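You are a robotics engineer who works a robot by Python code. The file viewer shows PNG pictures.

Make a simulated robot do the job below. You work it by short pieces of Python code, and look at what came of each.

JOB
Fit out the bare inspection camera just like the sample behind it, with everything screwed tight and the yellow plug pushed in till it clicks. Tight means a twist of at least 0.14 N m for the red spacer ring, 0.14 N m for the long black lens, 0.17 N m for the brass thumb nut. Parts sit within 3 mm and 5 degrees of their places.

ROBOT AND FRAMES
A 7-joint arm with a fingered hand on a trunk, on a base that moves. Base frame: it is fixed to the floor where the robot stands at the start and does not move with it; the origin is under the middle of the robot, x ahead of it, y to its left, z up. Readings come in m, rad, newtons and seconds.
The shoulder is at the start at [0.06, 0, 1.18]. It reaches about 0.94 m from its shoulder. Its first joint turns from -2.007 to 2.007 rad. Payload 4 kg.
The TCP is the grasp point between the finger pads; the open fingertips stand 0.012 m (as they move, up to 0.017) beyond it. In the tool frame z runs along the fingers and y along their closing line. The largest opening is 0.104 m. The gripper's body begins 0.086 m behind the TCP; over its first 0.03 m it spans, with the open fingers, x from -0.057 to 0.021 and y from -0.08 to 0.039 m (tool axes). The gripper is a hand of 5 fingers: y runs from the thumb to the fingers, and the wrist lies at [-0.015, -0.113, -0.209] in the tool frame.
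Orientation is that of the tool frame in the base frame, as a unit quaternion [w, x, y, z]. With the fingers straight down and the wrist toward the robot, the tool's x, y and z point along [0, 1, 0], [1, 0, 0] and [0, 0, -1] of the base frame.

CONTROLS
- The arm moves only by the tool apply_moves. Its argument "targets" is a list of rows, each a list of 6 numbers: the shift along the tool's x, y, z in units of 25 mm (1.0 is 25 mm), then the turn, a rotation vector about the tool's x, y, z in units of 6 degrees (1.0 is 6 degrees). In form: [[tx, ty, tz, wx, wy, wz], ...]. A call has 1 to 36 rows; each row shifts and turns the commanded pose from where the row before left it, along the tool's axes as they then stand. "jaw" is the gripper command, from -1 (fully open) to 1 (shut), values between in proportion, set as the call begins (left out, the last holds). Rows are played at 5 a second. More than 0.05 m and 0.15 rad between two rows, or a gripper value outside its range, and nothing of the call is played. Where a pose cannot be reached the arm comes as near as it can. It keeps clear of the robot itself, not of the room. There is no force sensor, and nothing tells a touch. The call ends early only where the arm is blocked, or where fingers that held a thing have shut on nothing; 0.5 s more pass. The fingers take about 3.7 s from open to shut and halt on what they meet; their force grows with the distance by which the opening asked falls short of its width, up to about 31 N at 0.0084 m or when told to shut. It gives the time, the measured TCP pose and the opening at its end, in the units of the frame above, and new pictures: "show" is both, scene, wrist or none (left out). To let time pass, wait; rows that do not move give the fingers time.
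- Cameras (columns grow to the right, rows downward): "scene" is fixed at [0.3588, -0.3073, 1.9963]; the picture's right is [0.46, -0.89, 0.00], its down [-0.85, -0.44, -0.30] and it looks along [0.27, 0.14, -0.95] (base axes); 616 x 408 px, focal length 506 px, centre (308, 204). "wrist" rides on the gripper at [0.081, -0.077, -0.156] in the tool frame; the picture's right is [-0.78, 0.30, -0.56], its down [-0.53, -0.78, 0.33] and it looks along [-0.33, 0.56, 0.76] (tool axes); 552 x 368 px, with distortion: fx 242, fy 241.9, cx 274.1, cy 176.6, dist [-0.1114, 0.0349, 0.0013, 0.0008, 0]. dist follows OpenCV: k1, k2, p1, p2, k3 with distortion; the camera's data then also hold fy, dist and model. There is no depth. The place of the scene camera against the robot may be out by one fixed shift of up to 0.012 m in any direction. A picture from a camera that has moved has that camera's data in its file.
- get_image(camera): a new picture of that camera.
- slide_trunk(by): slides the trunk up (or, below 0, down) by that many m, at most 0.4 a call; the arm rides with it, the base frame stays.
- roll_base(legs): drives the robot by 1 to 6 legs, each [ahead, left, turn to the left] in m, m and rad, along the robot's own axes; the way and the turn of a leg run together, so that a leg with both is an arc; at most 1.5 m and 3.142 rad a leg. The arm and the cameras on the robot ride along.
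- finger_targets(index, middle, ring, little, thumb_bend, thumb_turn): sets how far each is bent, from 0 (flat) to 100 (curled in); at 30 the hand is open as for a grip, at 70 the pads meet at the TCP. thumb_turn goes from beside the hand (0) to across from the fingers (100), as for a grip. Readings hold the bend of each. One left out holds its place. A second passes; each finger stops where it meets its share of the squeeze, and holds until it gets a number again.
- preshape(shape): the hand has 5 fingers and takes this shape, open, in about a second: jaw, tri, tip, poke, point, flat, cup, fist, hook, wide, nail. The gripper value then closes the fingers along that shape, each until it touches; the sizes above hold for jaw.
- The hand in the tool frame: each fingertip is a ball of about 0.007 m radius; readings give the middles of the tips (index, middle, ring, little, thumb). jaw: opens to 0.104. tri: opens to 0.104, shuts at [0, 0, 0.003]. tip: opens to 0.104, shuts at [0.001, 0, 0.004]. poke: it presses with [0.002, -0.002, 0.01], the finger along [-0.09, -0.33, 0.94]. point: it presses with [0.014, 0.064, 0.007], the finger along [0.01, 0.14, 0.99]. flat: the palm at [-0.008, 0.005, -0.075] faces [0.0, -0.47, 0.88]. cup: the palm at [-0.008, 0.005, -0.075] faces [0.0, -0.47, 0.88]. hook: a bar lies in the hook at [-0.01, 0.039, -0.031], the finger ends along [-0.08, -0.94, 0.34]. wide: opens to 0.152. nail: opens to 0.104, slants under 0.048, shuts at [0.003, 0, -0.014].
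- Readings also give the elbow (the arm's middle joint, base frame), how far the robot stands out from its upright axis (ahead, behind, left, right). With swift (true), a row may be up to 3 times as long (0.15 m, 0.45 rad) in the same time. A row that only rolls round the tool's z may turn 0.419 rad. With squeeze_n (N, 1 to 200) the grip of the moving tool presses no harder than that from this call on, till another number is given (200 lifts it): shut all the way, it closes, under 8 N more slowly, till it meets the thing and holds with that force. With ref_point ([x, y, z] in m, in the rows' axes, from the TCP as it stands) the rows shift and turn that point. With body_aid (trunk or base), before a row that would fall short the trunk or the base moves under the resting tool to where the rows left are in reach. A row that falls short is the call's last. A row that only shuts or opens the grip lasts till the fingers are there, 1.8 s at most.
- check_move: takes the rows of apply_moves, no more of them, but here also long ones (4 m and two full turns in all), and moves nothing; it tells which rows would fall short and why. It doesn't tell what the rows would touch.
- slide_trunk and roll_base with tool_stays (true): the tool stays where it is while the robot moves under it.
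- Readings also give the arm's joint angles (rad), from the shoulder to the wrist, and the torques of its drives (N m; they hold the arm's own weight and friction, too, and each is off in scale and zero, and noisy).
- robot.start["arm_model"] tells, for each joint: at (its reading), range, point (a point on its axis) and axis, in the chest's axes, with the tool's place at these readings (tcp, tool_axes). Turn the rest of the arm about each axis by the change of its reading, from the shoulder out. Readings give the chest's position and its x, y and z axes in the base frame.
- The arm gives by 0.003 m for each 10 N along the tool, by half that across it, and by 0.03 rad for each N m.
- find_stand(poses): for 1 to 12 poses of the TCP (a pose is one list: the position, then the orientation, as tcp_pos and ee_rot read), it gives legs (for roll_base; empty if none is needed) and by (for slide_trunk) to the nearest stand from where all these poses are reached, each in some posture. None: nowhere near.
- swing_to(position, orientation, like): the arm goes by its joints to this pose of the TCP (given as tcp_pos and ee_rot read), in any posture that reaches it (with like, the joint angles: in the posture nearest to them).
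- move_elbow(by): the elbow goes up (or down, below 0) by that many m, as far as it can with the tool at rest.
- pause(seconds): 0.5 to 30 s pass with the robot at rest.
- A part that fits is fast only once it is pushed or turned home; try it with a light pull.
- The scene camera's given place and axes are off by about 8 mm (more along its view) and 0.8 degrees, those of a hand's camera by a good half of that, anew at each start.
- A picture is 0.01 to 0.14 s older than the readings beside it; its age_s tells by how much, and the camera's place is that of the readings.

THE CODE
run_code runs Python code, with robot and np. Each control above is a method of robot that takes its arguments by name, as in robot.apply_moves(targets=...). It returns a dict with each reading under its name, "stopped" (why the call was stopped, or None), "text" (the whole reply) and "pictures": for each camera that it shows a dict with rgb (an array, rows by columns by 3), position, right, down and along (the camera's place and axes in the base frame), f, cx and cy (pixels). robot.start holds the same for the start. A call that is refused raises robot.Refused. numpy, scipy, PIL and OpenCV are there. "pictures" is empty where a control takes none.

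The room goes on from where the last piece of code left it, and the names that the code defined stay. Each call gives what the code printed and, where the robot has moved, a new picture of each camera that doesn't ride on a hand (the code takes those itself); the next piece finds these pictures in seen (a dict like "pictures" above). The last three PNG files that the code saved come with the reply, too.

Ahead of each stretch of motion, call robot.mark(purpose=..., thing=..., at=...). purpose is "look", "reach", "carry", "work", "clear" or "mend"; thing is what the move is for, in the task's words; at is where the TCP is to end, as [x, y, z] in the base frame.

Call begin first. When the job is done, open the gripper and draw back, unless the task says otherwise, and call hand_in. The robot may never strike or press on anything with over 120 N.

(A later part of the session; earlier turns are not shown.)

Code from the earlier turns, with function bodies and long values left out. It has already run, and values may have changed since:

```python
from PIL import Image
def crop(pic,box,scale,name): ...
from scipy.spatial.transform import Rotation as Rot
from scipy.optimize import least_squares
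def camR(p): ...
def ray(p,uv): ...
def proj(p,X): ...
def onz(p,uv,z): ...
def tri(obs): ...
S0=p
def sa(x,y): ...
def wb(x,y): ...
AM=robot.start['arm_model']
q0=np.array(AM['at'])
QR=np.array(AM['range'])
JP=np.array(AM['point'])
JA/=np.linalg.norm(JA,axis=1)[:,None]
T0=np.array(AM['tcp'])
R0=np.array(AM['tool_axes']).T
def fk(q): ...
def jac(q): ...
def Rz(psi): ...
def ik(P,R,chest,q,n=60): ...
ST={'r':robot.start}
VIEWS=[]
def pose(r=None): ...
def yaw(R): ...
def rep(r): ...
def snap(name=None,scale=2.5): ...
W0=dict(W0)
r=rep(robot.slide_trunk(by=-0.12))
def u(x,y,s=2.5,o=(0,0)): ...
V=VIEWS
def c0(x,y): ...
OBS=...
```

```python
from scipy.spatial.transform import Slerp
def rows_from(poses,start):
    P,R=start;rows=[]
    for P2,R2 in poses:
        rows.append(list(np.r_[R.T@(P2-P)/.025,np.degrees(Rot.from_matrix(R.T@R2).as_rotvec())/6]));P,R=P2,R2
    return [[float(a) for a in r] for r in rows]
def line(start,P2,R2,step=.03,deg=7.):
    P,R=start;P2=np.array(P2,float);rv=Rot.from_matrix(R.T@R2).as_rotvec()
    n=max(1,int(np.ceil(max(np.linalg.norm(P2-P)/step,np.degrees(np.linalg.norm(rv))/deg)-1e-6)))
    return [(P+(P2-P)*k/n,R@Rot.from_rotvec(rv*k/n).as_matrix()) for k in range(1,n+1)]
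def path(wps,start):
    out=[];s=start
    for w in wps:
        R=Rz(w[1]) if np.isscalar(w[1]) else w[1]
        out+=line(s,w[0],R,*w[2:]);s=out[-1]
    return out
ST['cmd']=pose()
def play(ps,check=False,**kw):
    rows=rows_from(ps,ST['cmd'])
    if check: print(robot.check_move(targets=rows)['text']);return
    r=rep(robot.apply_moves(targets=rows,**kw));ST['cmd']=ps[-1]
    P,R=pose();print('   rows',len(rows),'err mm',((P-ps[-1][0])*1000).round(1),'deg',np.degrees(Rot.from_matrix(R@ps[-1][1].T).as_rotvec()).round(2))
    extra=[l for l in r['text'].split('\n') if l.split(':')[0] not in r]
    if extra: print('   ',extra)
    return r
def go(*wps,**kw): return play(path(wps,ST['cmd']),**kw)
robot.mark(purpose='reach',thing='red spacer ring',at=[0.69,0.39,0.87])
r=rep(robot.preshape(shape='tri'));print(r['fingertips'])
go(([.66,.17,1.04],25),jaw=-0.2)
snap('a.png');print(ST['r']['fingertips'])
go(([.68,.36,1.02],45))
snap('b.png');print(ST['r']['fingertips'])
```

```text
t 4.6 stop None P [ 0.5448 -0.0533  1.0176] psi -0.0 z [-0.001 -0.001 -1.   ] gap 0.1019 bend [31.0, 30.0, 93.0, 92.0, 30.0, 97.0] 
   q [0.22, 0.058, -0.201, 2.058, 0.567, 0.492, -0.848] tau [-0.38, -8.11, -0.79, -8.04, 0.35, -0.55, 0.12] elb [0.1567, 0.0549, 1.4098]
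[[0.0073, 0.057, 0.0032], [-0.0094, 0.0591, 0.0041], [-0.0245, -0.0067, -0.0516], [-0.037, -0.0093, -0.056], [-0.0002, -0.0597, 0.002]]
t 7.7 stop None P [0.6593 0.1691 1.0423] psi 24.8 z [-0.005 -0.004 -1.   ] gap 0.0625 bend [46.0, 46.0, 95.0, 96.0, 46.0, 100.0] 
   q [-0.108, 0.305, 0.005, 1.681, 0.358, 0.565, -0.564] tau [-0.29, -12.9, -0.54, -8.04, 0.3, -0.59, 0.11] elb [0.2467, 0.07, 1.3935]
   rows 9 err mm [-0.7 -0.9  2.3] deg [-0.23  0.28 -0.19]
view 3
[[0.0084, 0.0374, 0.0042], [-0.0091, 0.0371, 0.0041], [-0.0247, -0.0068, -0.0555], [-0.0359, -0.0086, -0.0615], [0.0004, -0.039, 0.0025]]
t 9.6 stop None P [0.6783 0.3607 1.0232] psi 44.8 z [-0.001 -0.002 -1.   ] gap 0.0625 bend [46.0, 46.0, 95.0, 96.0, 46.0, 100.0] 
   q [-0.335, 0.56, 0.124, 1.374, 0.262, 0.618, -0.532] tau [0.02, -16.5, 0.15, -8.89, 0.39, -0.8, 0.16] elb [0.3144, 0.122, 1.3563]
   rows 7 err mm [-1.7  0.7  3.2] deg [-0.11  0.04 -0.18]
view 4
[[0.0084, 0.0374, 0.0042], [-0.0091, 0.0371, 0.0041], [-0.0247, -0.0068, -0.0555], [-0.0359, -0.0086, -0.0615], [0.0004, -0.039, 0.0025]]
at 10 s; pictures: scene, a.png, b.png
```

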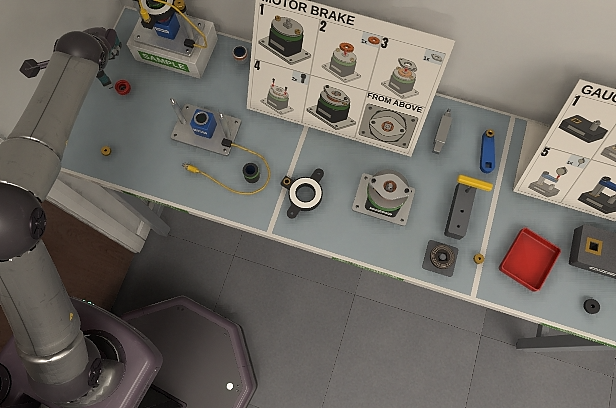

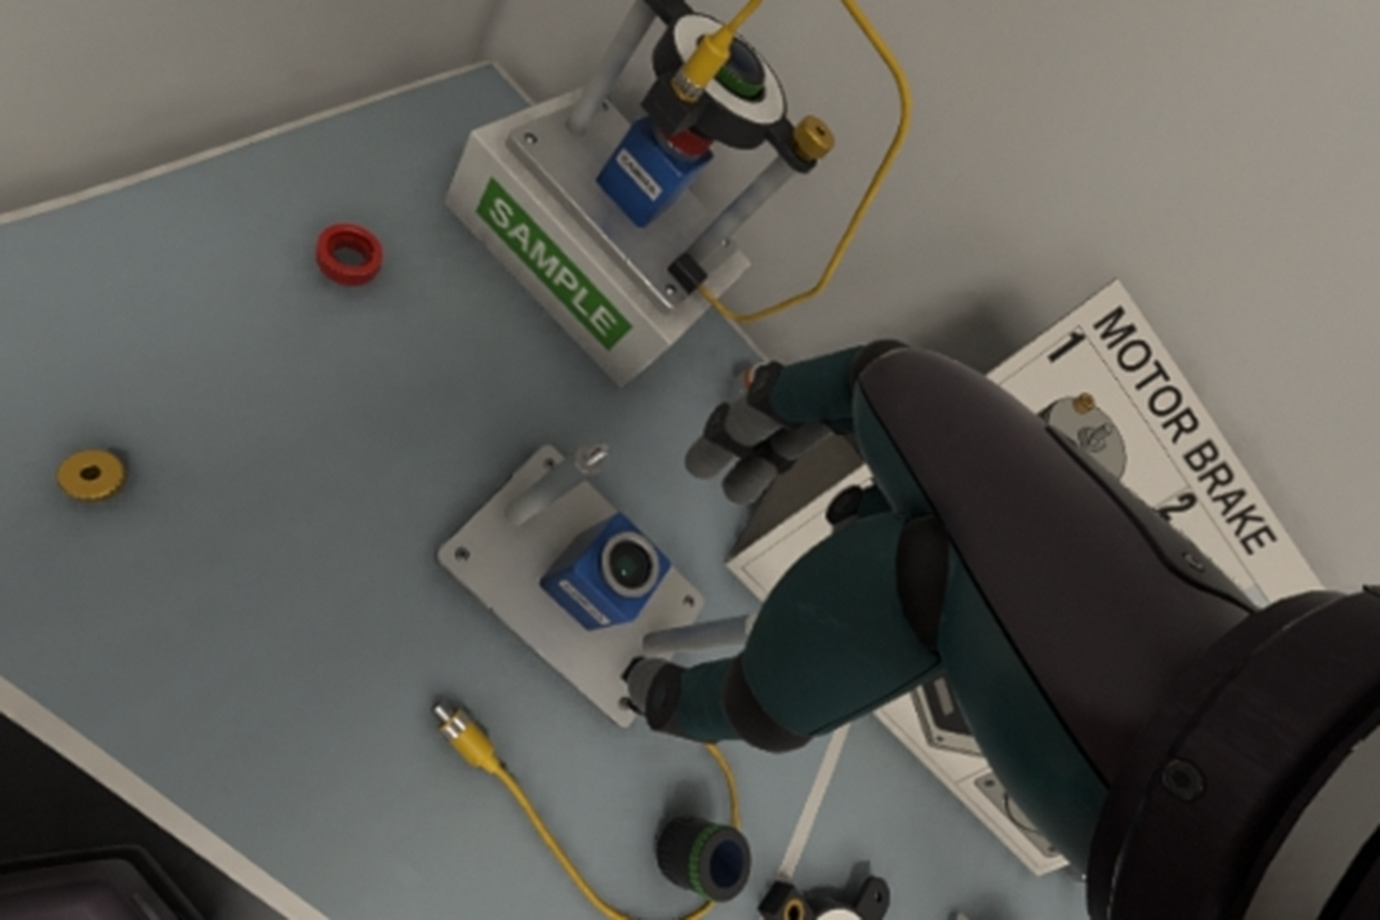

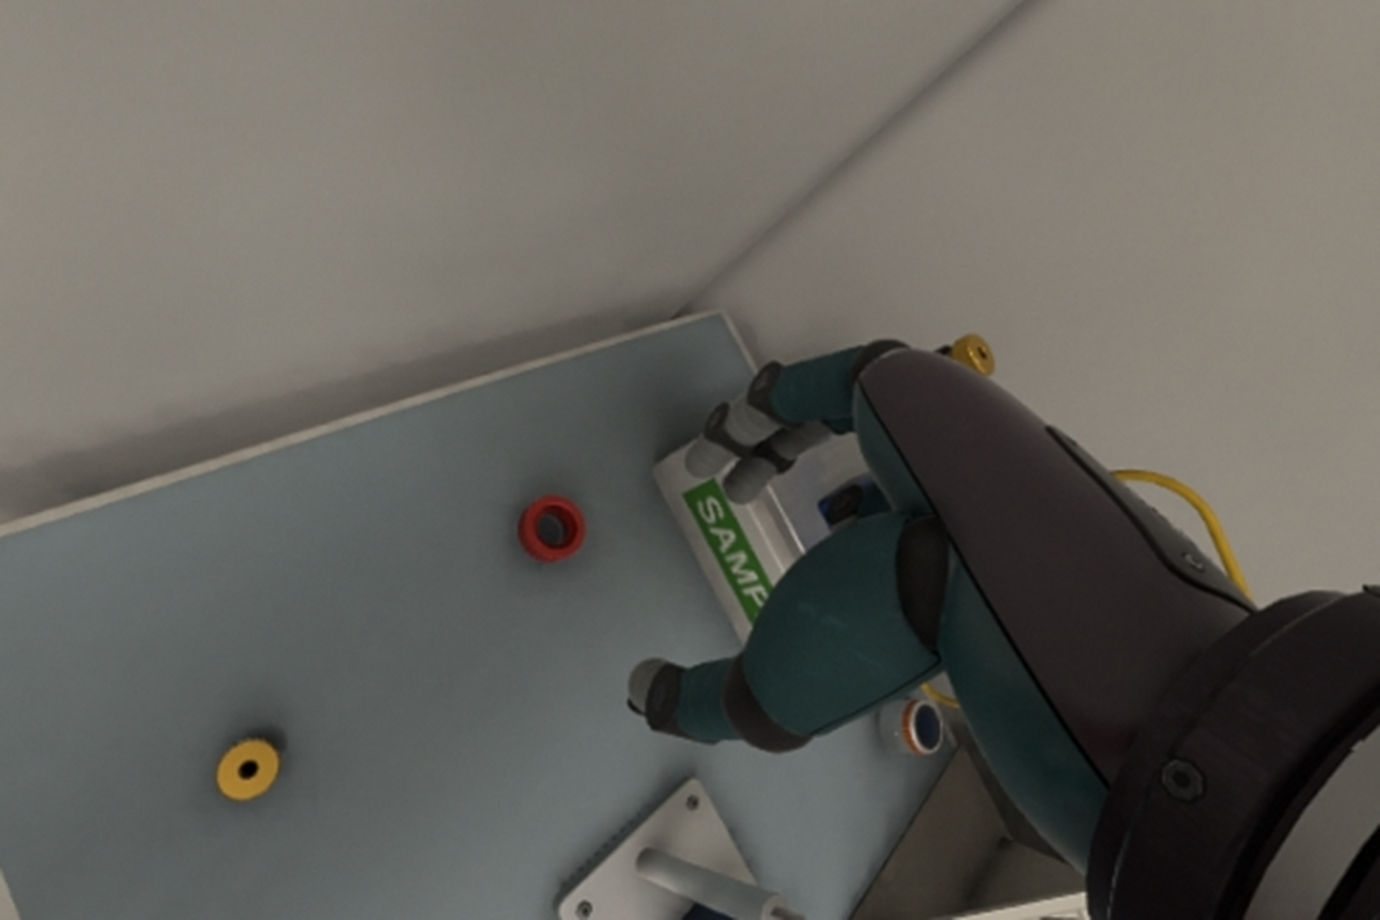

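```python
crop(V[3],(190,0,370,135),8,'a.png')
crop(V[3],(160,165,320,368),6,'b.png')
def montage(items,name,cols=3):
    ims=[]
    for pic,box,s in items:
        im=Image.fromarray(pic['rgb'] if isinstance(pic,dict) else pic).crop(box);ims.append(im.resize((int(im.width*s),int(im.height*s)),Image.BICUBIC))
    w=max(i.width for i in ims);h=max(i.height for i in ims);rows=(len(ims)+cols-1)//cols
    M=Image.new('RGB',(w*cols,h*rows))
    for k,i in enumerate(ims): M.paste(i,((k%cols)*w,(k//cols)*h))
    M.save(name)
montage([(V[3],(115,77,165,127),10),(V[4],(196,186,246,236),10),(V[3],(12,165,62,215),10),(V[4],(75,282,125,332),10),(V[4],(250,305,300,355),10),(V[4],(210,318,260,368),10)],'c.png')
```

```text
at 10 s; pictures: a.png, b.png, c.png
```

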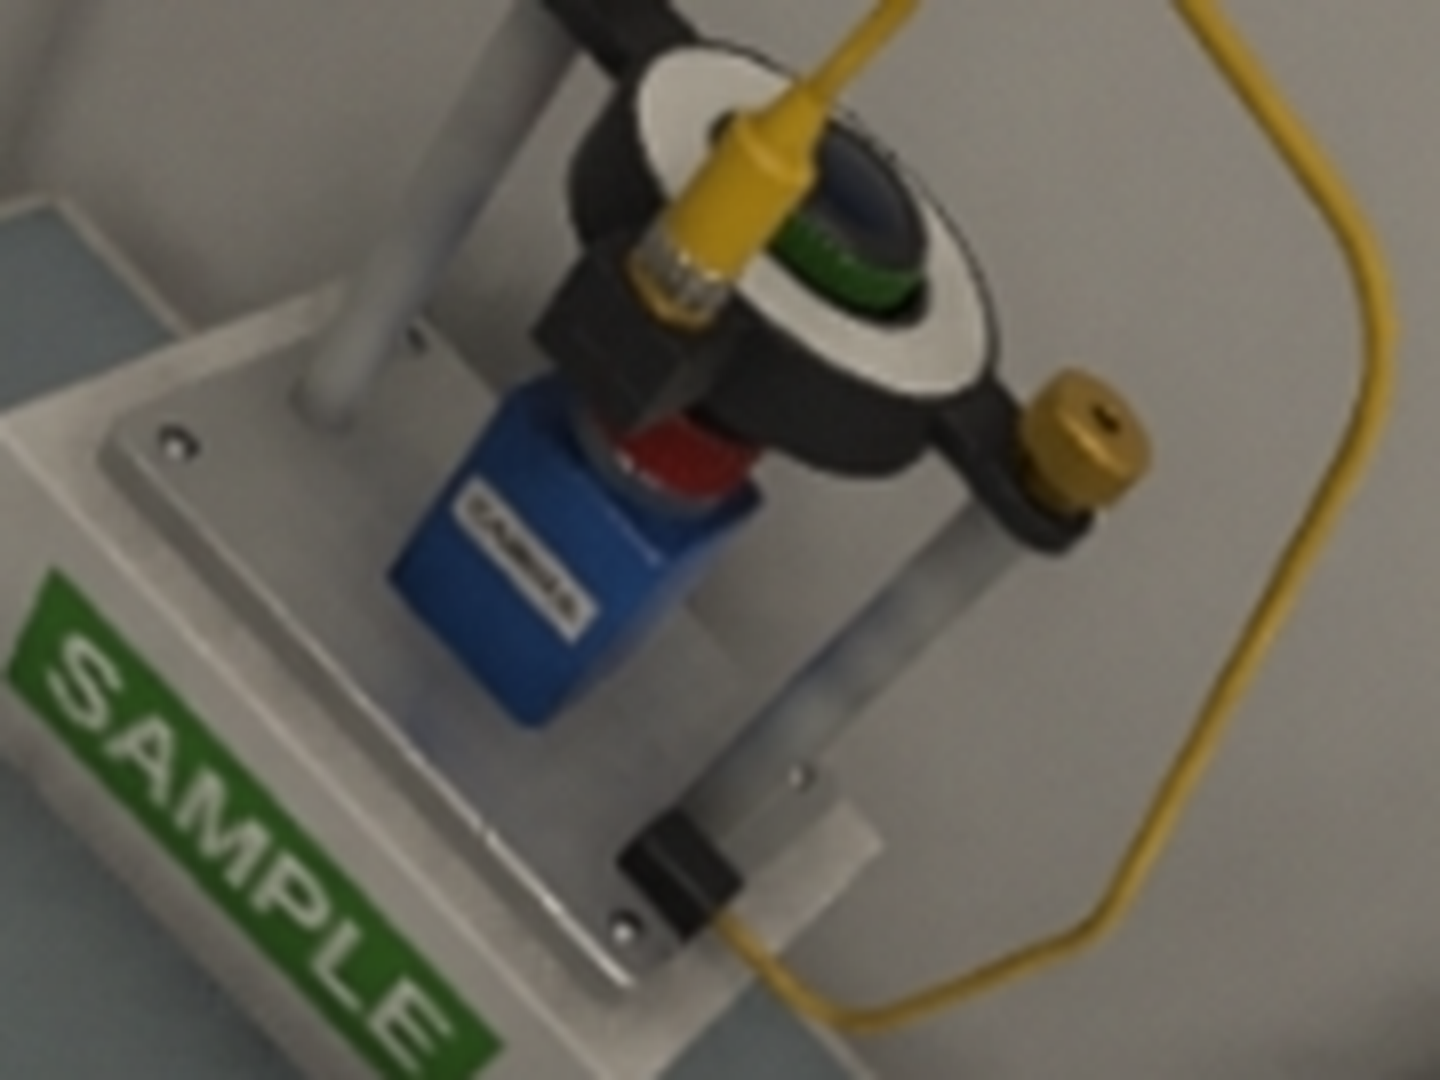

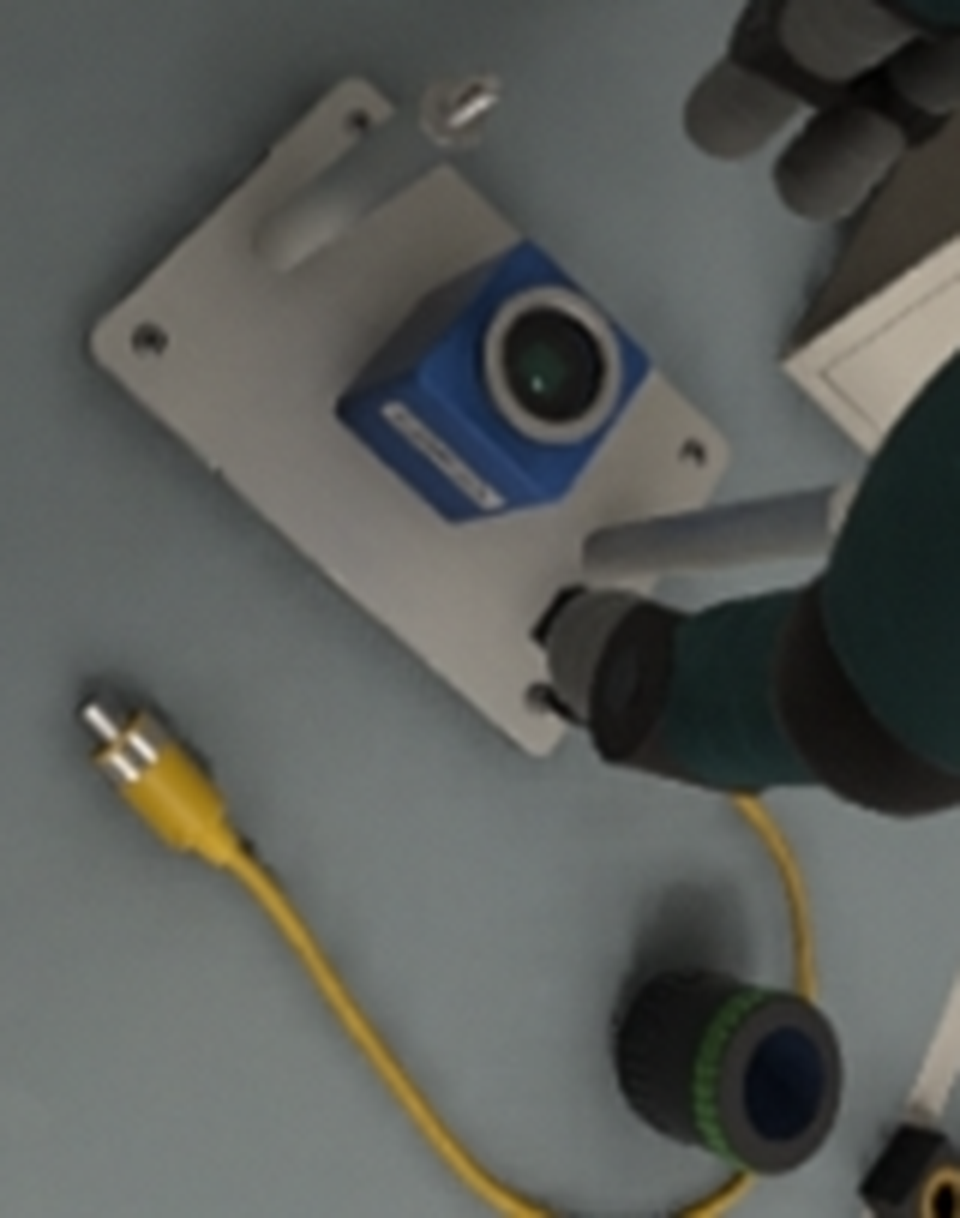

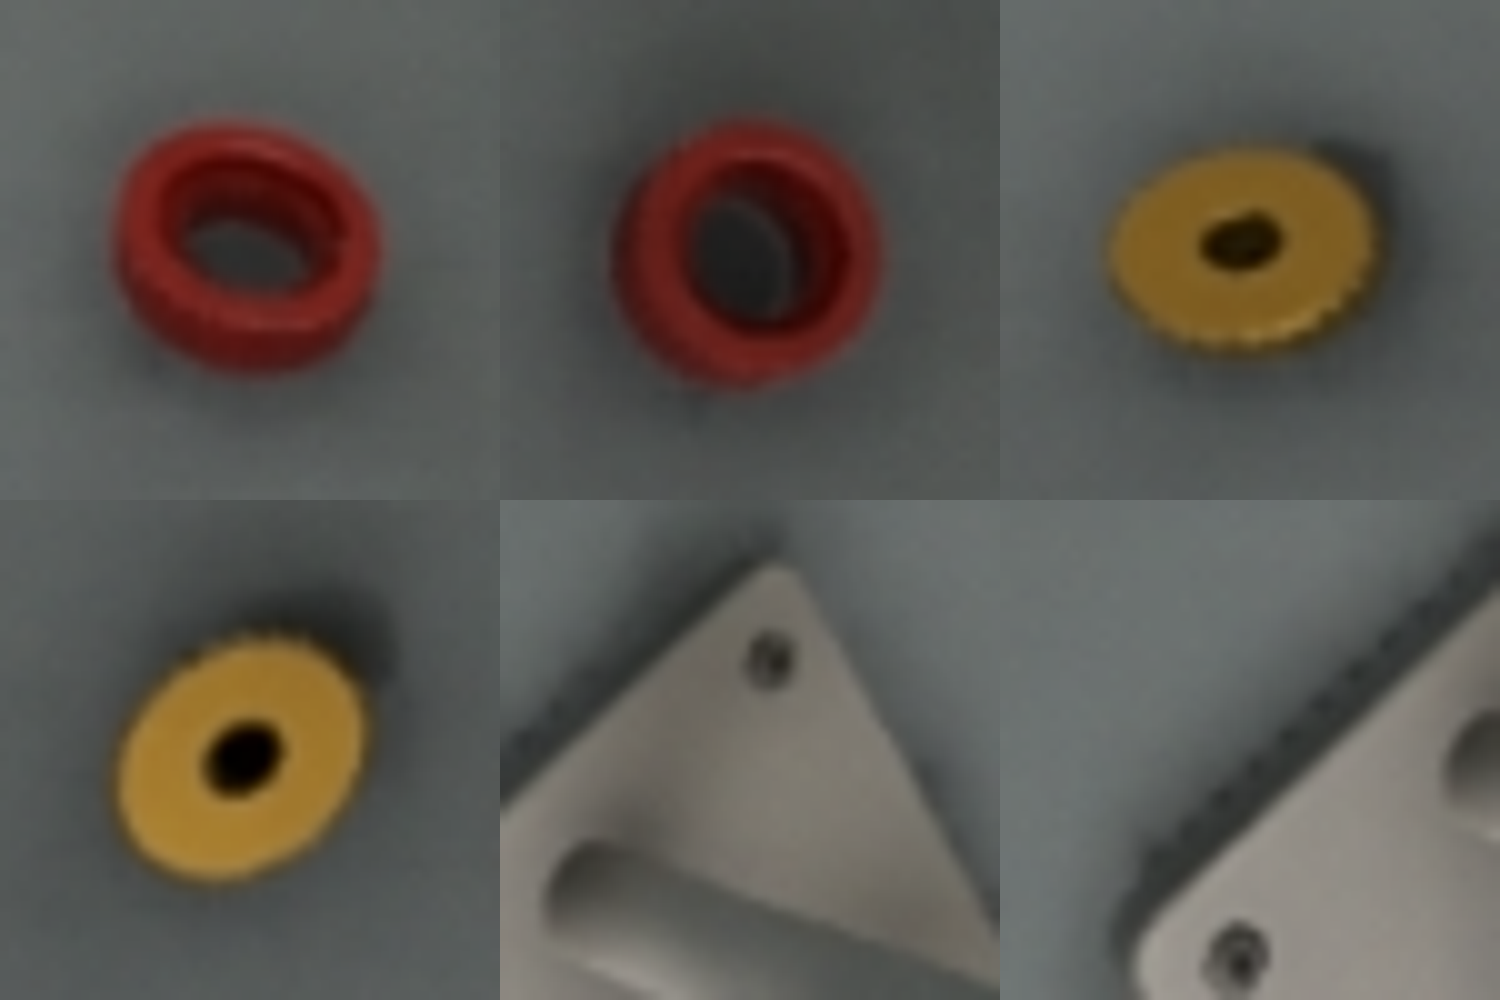

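```python
def b3(x,y): return u(x,y,6,(160,165))
OBS['hFL'].update({3:b3(149,340),4:u(239,457,10,(210,318))})
OBS['hBL'].update({3:b3(359,121),4:u(269,160,10,(250,305))})
OBS['hBR'].update({3:b3(693,453)})
OBS['hFR'].update({3:b3(538,699)})
OBS['mount'].update({3:b3(553,365)})
OBS['postL'].update({3:b3(487,91)})
OBS['lens'].update({3:b3(784,1082)})
OBS['boardL'].update({3:b3(780,362)})
OBS['pedFR'].update({3:u(621,386)})
OBS['lens2'].update({4:u(928,726)})
OBS['red']={3:u(250,224,10,(115,77)),4:u(268,247,10,(196,186)),'S':sa(313,432)}
OBS['nut']={3:u(241,241,10,(12,165)),4:u(245,259,10,(75,282)),'S':sa(228,751)}
OBS['snut']={3:u(1105,417,8,(190,0)),4:u(981,353),'S':u(769,32,12,(115,0))}
OBS['tabBL']={3:u(493,61),4:u(723,310),'S':u(116,67,12,(115,0))}
TIPOBS=[([0.0084,0.0374,0.0042],b3(728,113)),([-0.0091,0.0371,0.0041],b3(820,175))]
CT=np.mean([v['R'].T@(v['position']-v['P']) for v in V],0)
CR=Rot.from_matrix([v['R'].T@camR(v) for v in V]).mean().as_matrix()
def mk(p,pos,R):
    d=dict(p);d['position']=pos;d['right'],d['down'],d['along']=R.T;return d
def toolpose(v):
    # average the two reports (tcp reading and camera place)
    R2=camR(v)@CR.T;R=Rot.from_matrix([v['R'],R2]).mean(weights=[.3,.7]).as_matrix()
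    P=.5*v['P']+.5*(v['position']-R@CT);return P,R
def wcam(v,x,d=np.zeros(6)):
    if 'TP' not in v: v['TP']=toolpose(v)
    P,R=v['TP'];R=Rot.from_rotvec(d[3:]).as_matrix()@R
    return mk(v,P+d[:3]+R@(CT+x[:3]),R@Rot.from_rotvec(x[3:6]).as_matrix()@CR)
def tcam(x,v=None): return mk(v or V[0],CT+x[:3],Rot.from_rotvec(x[3:6]).as_matrix()@CR)
def scam(x,p=None): return mk(p or S0,S0['position']+x[6:9],Rot.from_rotvec(x[9:12]).as_matrix()@camR(S0))
CAL={}
def ba(tips=True,show=True):
    names=list(OBS);vs=sorted({k for o in OBS.values() for k in o if k!='S'})
    X0=[tri([(S0 if k=='S' else V[k],uv) for k,uv in OBS[n].items()])[0] for n in names]
    x0=np.r_[np.zeros(12+6*len(vs)),np.ravel(X0)]
    def f(x,out=False):
        cams={k:wcam(V[k],x,x[12+6*i:18+6*i]) for i,k in enumerate(vs)};cams['S']=scam(x)
        X=x[12+6*len(vs):].reshape(-1,3);res=[]
        for k,c in cams.items():
            idx=[i for i,n in enumerate(names) if k in OBS[n]]
            res+=list(((proj(c,X[idx])-np.array([OBS[names[i]][k] for i in idx]))/.35).ravel())
        if tips:
            res+=list(((proj(tcam(x),[t for t,_ in TIPOBS])-np.array([uv for _,uv in TIPOBS]))/1.).ravel())
        res+=list(x[:3]/.003)+list(x[3:6]/.006)+list(x[6:9]/.01)+list(x[9:12]/.012)
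        res+=list((x[12:12+6*len(vs)].reshape(-1,6)/np.array([.0004]*3+[.001]*3)).ravel())
        if out: return cams,dict(zip(names,X))
        return np.array(res)
    s=least_squares(f,x0,loss='soft_l1',f_scale=2,x_scale=.001)
    cams,X=f(s.x,True);sd=np.sqrt(np.diag(np.linalg.inv(s.jac.T@s.jac)))
    CAL.update(x=s.x,cams=cams,X=X)
    print('wrist',s.x[:6],'sd',sd[:6],'\nscene',s.x[6:12],'cost',s.cost,len(s.fun))
    print('tips',proj(tcam(s.x),[t for t,_ in TIPOBS])-np.array([uv for _,uv in TIPOBS]))
    if show:
        for i,n in enumerate(names): print(n,X[n],(sd[12+6*len(vs)+3*i:][:3]*1000).round(1),{k:round(float(np.linalg.norm(proj(cams[k],X[n])[0]-uv)),1) for k,uv in OBS[n].items()})
ba(False,False);ba()
```

```text
wrist [ 0.0015  0.0005 -0.0002 -0.0021  0.0104  0.0013] sd [0.002  0.002  0.0029 0.0031 0.0022 0.0037] 
scene [-0.0109  0.0075 -0.0009 -0.0132  0.0088 -0.0043] cost 538.9624794839805 204
tips [[-2.3654 -0.933 ]
 [-2.5308 -0.83  ]]
wrist [ 0.003   0.0007  0.0012 -0.0019  0.0103 -0.0008] sd [0.0012 0.0015 0.002  0.0031 0.0022 0.0019] 
scene [-0.0098  0.0094 -0.0028 -0.0136  0.009  -0.0021] cost 539.4205774767054 208
tips [[-0.0586 -0.1376]
 [-0.2563  0.0081]]
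hFL [0.6596 0.2167 0.8594] [2.1 0.8 3.1] {0: 0.1, 1: 0.1, 2: 0.1, 'S': 0.2, 3: 0.1, 4: 0.1}
hFR [0.681  0.0904 0.8603] [2.2 1.1 3.1] {0: 0.3, 1: 0.6, 2: 0.1, 'S': 0.2, 3: 0.1}
hBR [0.7594 0.1037 0.8585] [2.5 1.1 3.2] {0: 0.3, 1: 1.1, 2: 0.3, 'S': 0.3, 3: 0.2}
hBL [0.7366 0.2303 0.859 ] [2.4 0.9 3.1] {0: 0.1, 1: 0.3, 2: 0.3, 'S': 0.1, 3: 0.4, 4: 0.4}
mount [0.7082 0.1603 0.9173] [2.3 1.  2.9] {0: 0.1, 1: 0.1, 2: 0.3, 'S': 0.3, 3: 0.2}
postL [0.6987 0.2167 0.9748] [2.3 0.9 2.9] {0: 0.2, 1: 0.5, 'S': 0.2, 3: 0.4}
postR [0.718  0.1036 0.9757] [2.4 1.2 2.8] {0: 0.2, 1: 0.5, 2: 0.2, 'S': 0.4}
lens [0.6559 0.0014 0.8982] [2.1 1.3 3. ] {0: 0.5, 1: 0.6, 2: 0.1, 'S': 0.2, 3: 0.2}
ring [ 0.6741 -0.132   0.864 ] [2.3 1.7 3.3] {0: 0.2, 1: 0.2, 2: 0.1, 'S': 0.1}
sock [ 0.6787 -0.0802  0.866 ] [2.4 1.5 3.3] {0: 0.1, 1: 0.2, 2: 0.2, 'S': 0.1}
earF [ 0.615  -0.1265  0.8675] [2.1 1.6 3.3] {0: 0.4, 1: 0.1, 2: 0.1, 'S': 0.8}
earB [ 0.7345 -0.1377  0.8619] [2.8 1.7 3.7] {0: 0.1, 1: 0.6, 'S': 0.4}
lens2 [0.922  0.1849 0.8833] [3.1 1.2 3.1] {0: 0.2, 1: 0.2, 'S': 0.4, 4: 0.1}
boardL [0.8058 0.1009 0.853 ] [2.7 1.2 3.2] {0: 0.3, 1: 0.4, 2: 0.4, 'S': 0.4, 3: 0.3}
pedFR [0.8253 0.2479 0.851 ] [3.  1.2 3.4] {0: 0.4, 1: 0.8, 2: 0.5, 'S': 0.9, 3: 0.2}
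red [0.7093 0.4016 0.8658] [2.5 1.1 3.6] {3: 0.5, 4: 0.2, 'S': 0.6}
nut [0.5471 0.3415 0.8647] [1.7 0.7 3.4] {3: 0.2, 4: 0.1, 'S': 0.3}
snut [0.9317 0.338  0.9872] [4.1 1.7 2.9] {3: 30.4, 4: 52.2, 'S': 5.8}
tabBL [0.921  0.5398 0.8466] [3.8 2.2 4. ] {3: 0.2, 4: 0.2, 'S': 0.4}
at 10 s; pictures: none, as the robot has not moved
```

```python
sn4=OBS['snut'].pop(4)
def a3(x,y): return u(x,y,8,(190,0))
def sb(x,y): return u(x,y,12,(115,0))
OBS['shFL']={3:a3(179,441),'S':sb(283,441),}
OBS['shFR']={3:a3(626,927),'S':sb(870,610),1:u(303,36)}
OBS['shBR']={3:a3(803,776),'S':sb(1014,294)}
ba()
X=CAL['X'];C=CAL['cams']
d=X['shFL']-X['shFR'];d/=np.linalg.norm(d)
Lp=X['snut']+d*0.115
print(Lp,[proj(C[k],Lp) for k in (3,4,'S')],sn4)
print('other nut',onz(C['S'],(479,258),.865))
montage([(V[4],(360,115,420,175),9),(S0,(465,243,495,273),18),(S0,(91,135,121,165),18),(V[1],(360,255,390,285),18),(S0,(475,118,505,148),18),(S0,(345,160,425,240),6.7)],'c.png')
crop(S0,(330,80,616,340),5,'a.png')
```

```text
wrist [ 0.0025  0.0016  0.0017 -0.0002  0.011  -0.0002] sd [0.0012 0.0015 0.002  0.003  0.0021 0.0019] 
scene [-0.009   0.0087 -0.0065 -0.0123  0.0092 -0.0027] cost 42.59876740160321 220
tips [[-0.1572 -0.1336]
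 [-0.2619  0.0525]]
hFL [0.6602 0.2165 0.8584] [2.1 0.8 3.1] {0: 0.1, 1: 0.2, 2: 0.2, 'S': 0.3, 3: 0.4, 4: 0.2}
hFR [0.6811 0.09   0.8599] [2.2 1.1 3.1] {0: 0.3, 1: 0.6, 2: 0.1, 'S': 0.2, 3: 0.1}
hBR [0.7593 0.1031 0.858 ] [2.5 1.1 3.2] {0: 0.3, 1: 1.1, 2: 0.3, 'S': 0.3, 3: 0.2}
hBL [0.7372 0.23   0.8578] [2.4 0.9 3.1] {0: 0.2, 1: 0.3, 2: 0.3, 'S': 0.1, 3: 0.3, 4: 0.3}
mount [0.7084 0.1597 0.9168] [2.3 1.  2.9] {0: 0.1, 1: 0.1, 2: 0.3, 'S': 0.2, 3: 0.2}
postL [0.699  0.216  0.9743] [2.3 0.9 2.9] {0: 0.2, 1: 0.5, 'S': 0.2, 3: 0.5}
postR [0.718  0.103  0.9753] [2.4 1.1 2.9] {0: 0.2, 1: 0.4, 2: 0.2, 'S': 0.4}
lens [0.656  0.0011 0.8978] [2.1 1.2 3. ] {0: 0.5, 1: 0.6, 2: 0.1, 'S': 0.2, 3: 0.2}
ring [ 0.6739 -0.132   0.8638] [2.3 1.7 3.3] {0: 0.2, 1: 0.3, 2: 0.1, 'S': 0.2}
sock [ 0.6785 -0.0803  0.8657] [2.4 1.5 3.3] {0: 0.1, 1: 0.2, 2: 0.2, 'S': 0.1}
earF [ 0.6149 -0.1265  0.8673] [2.1 1.6 3.3] {0: 0.4, 1: 0.1, 2: 0.1, 'S': 0.8}
earB [ 0.734  -0.1377  0.8617] [2.8 1.7 3.7] {0: 0.1, 1: 0.5, 'S': 0.5}
lens2 [0.9228 0.1847 0.8817] [3.1 1.2 3.2] {0: 0.2, 1: 0.2, 'S': 0.4, 4: 0.3}
boardL [0.8055 0.1004 0.8526] [2.7 1.2 3.3] {0: 0.3, 1: 0.4, 2: 0.4, 'S': 0.4, 3: 0.3}
pedFR [0.8251 0.2471 0.8507] [3.  1.2 3.4] {0: 0.4, 1: 0.8, 2: 0.5, 'S': 0.9, 3: 0.2}
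red [0.7106 0.4019 0.8633] [2.5 1.1 3.7] {3: 0.4, 4: 0.2, 'S': 0.6}
nut [0.5476 0.3415 0.8629] [1.7 0.7 3.4] {3: 0.2, 4: 0.2, 'S': 0.3}
snut [0.8807 0.2882 1.0512] [3.  1.2 2.6] {3: 0.0, 'S': 0.0}
tabBL [0.9225 0.54   0.8444] [3.8 2.1 4. ] {3: 0.2, 4: 0.1, 'S': 0.3}
shFL [0.8212 0.4012 0.9284] [3.3 2.  3.8] {3: 0.2, 'S': 0.3}
shFR [0.8427 0.2748 0.9285] [3.  1.2 3.2] {3: 0.1, 'S': 0.2, 1: 0.2}
shBR [0.9189 0.2872 0.9291] [3.3 1.3 3.3] {3: 0.0, 'S': 0.0}
[0.8615 0.4016 1.0511] [array([[269.7559, -15.5085]]), array([[393.1865, 142.0026]]), array([[130.1835, -11.3456]])] (392.1, 140.9)
other nut [ 0.7163 -0.5513  0.865 ]
at 10 s; pictures: c.png, a.png
```

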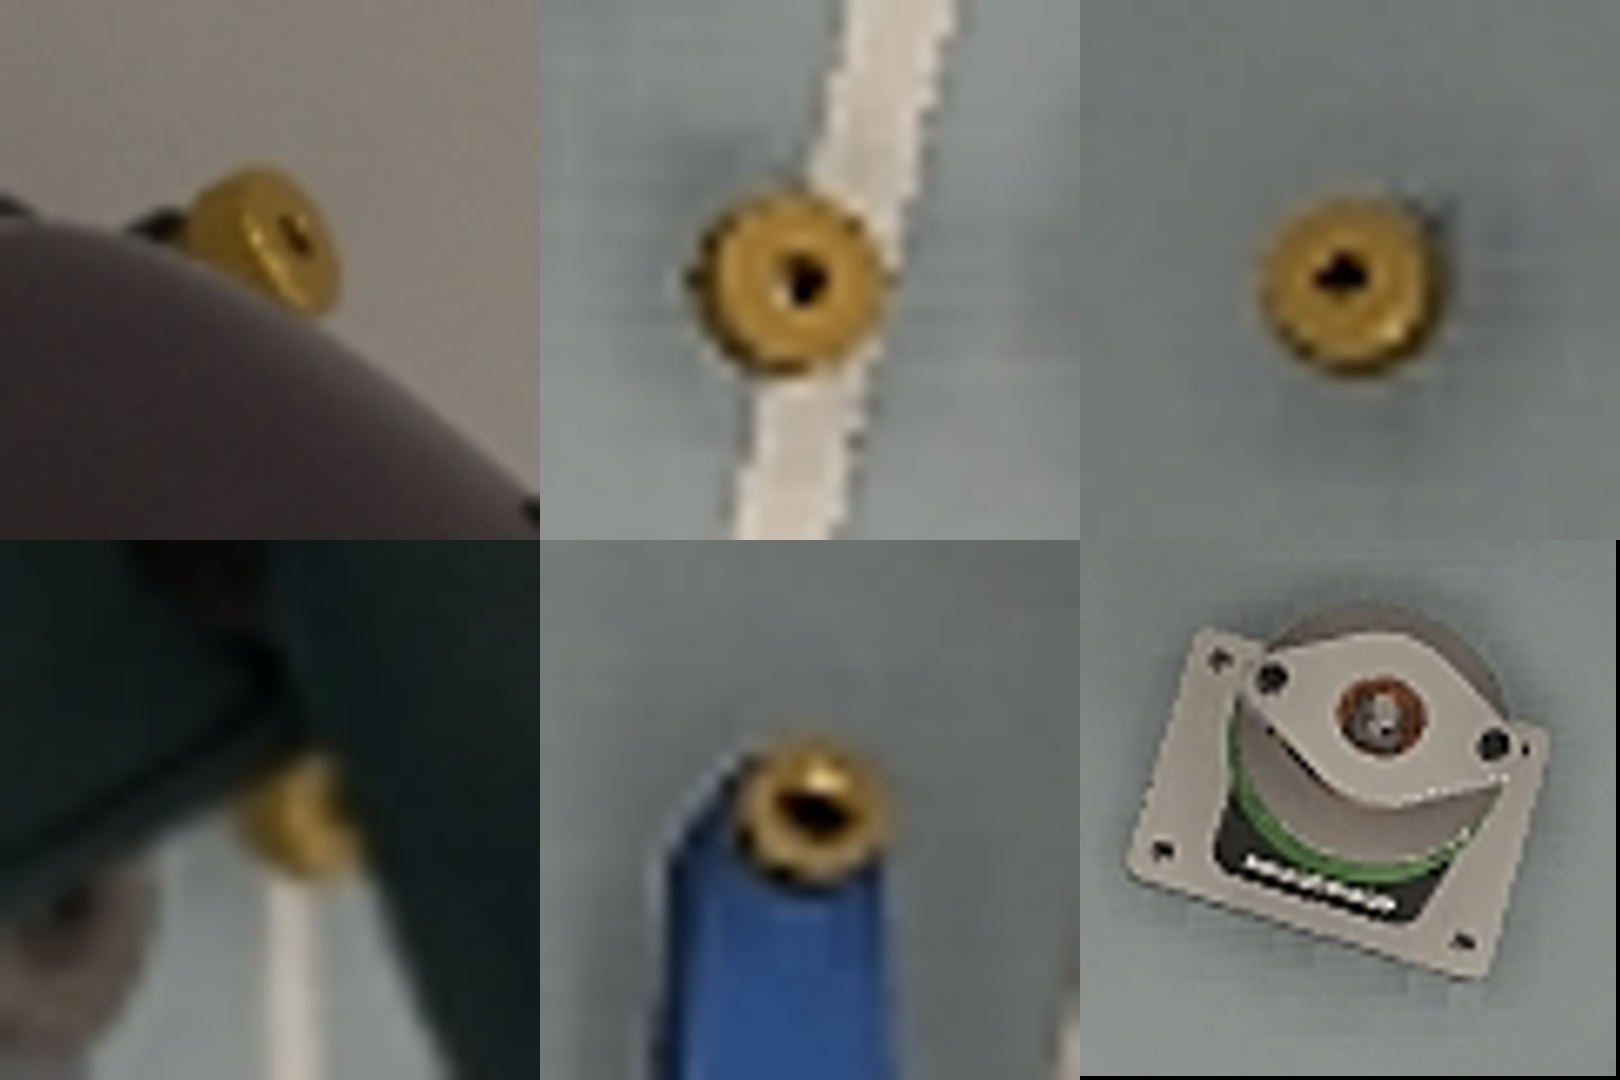

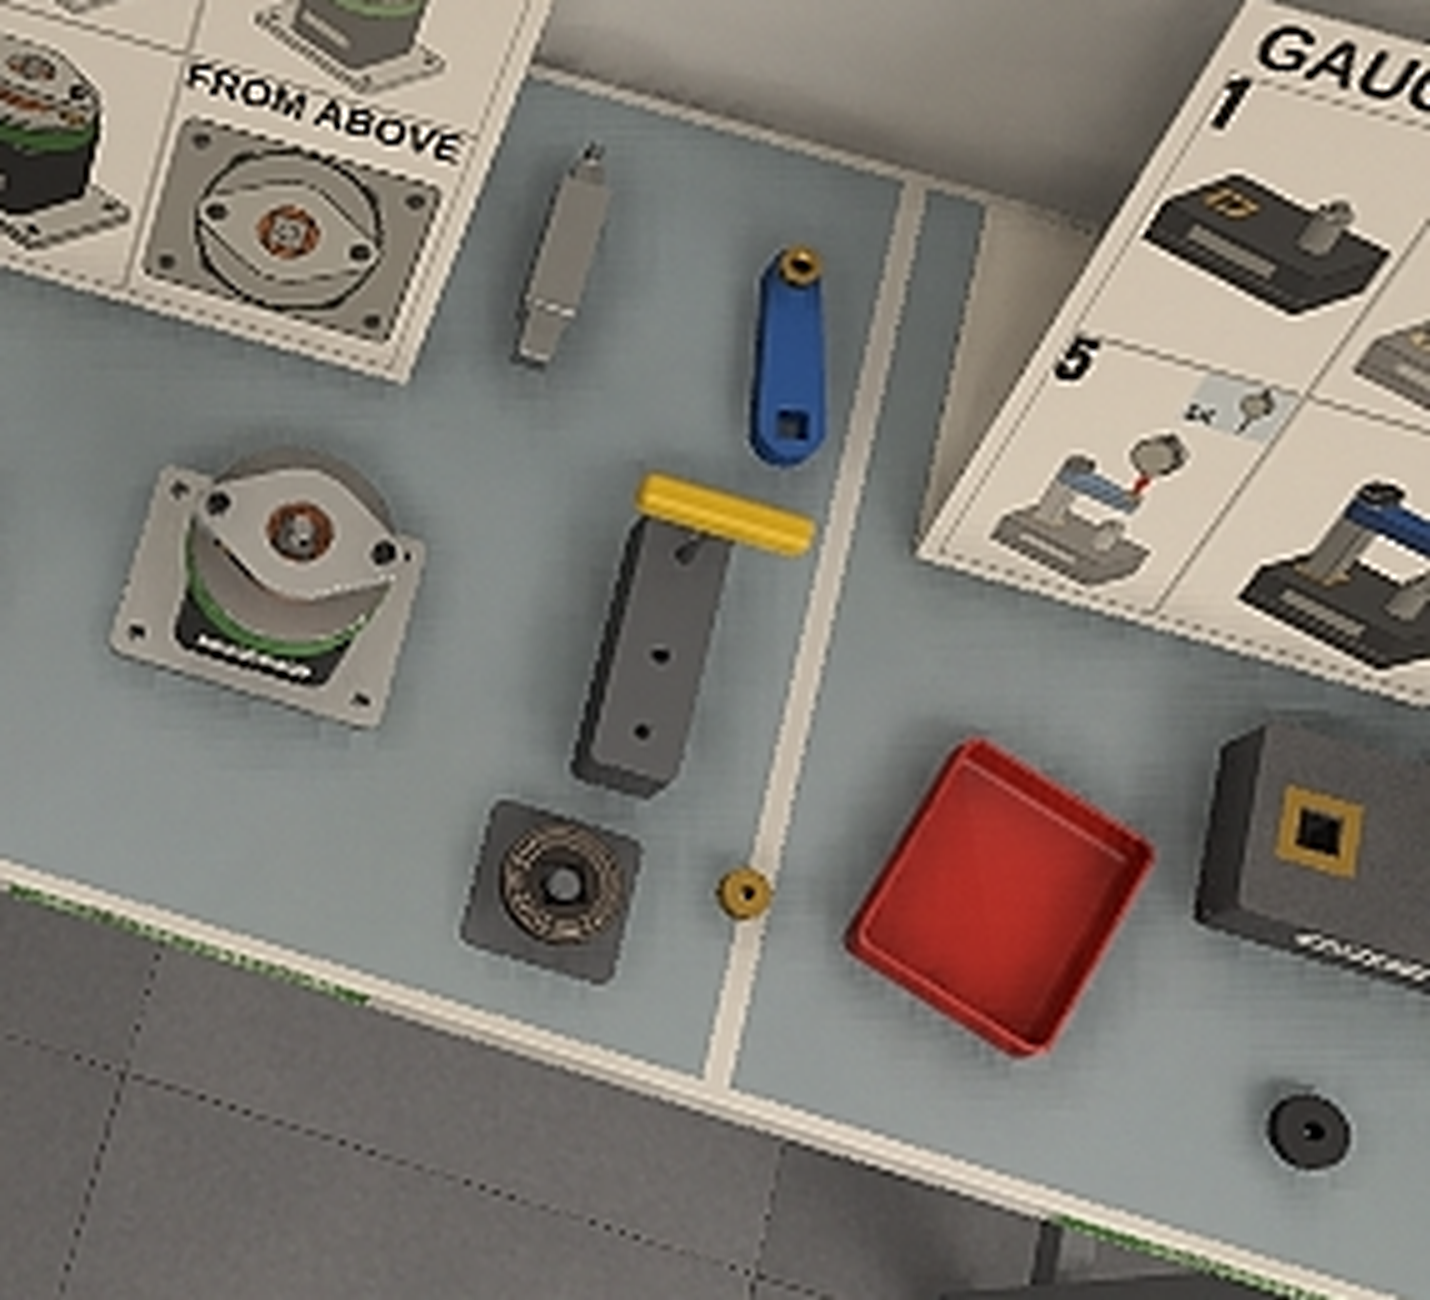

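```python
def sync(): ST['cmd']=pose()
sync()
go(([.7106,.4019,.915],45,.025))
snap('a.png')
```

```text
t 11.1 stop None P [0.7112 0.4013 0.9136] psi 45.4 z [ 0.004 -0.002 -1.   ] gap 0.0625 bend [46.0, 46.0, 95.0, 96.0, 46.0, 100.0] 
   q [-0.375, 0.824, 0.143, 1.272, 0.248, 0.445, -0.546] tau [0.05, -20.59, 0.83, -7.81, 0.32, -0.8, 0.09] elb [0.3794, 0.1536, 1.2953]
   rows 5 err mm [ 0.6 -0.6 -1.4] deg [-0.09 -0.21  0.44]
view 5
at 11 s; pictures: scene, a.png
```

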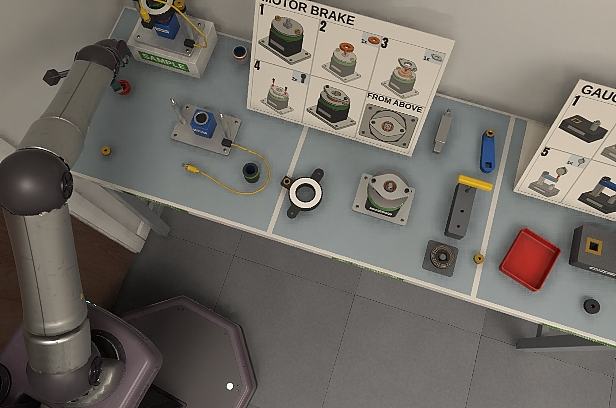

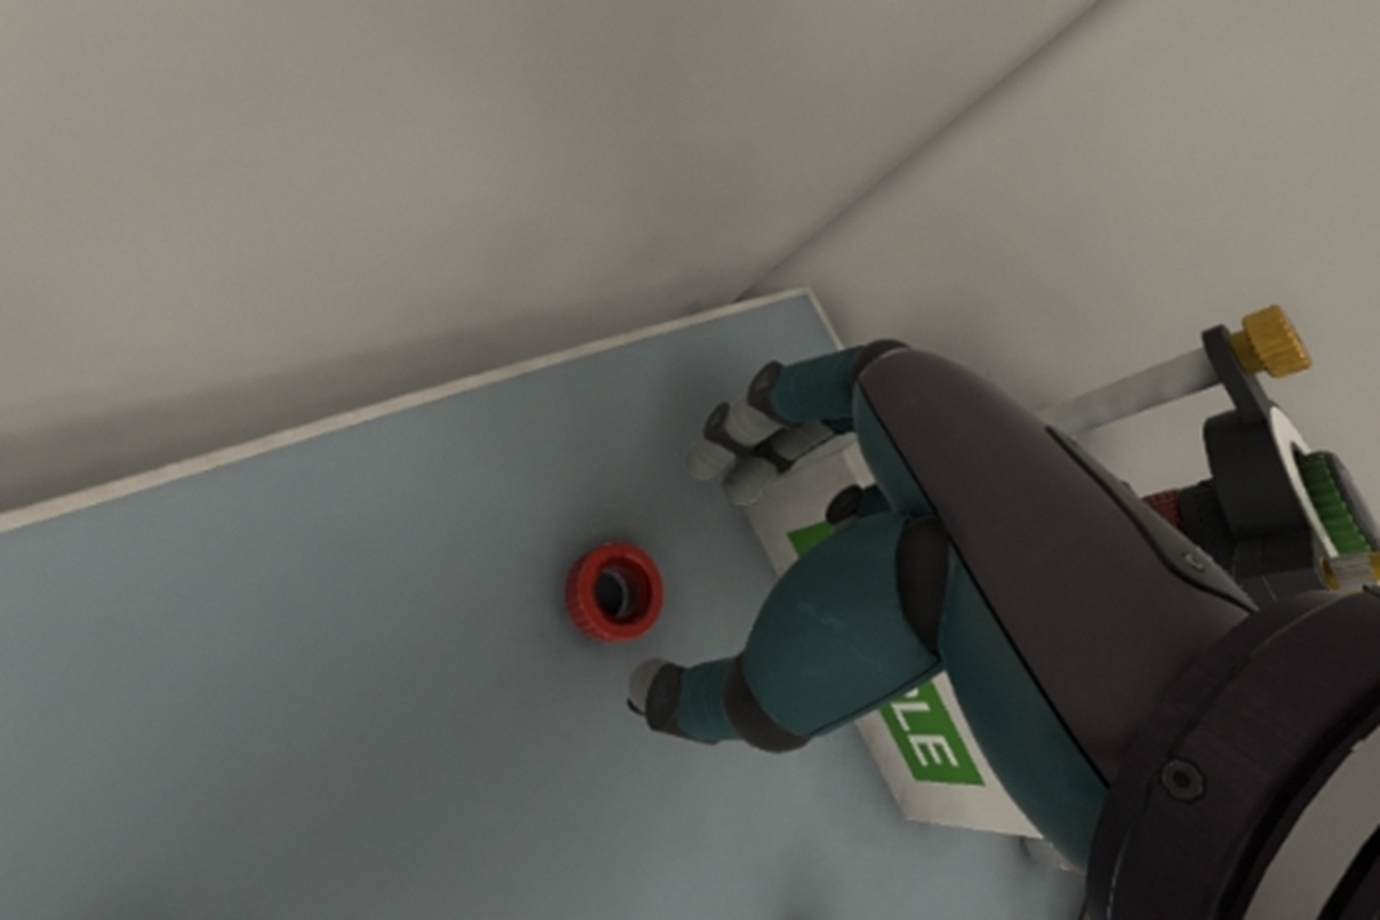

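```python
montage([(V[5],(220,212,270,262),14),(V[5],(340,305,390,355),14)],'a.png',2)
crop(V[5],(432,110,552,250),8,'b.png')
```

```text
at 11 s; pictures: a.png, b.png
```

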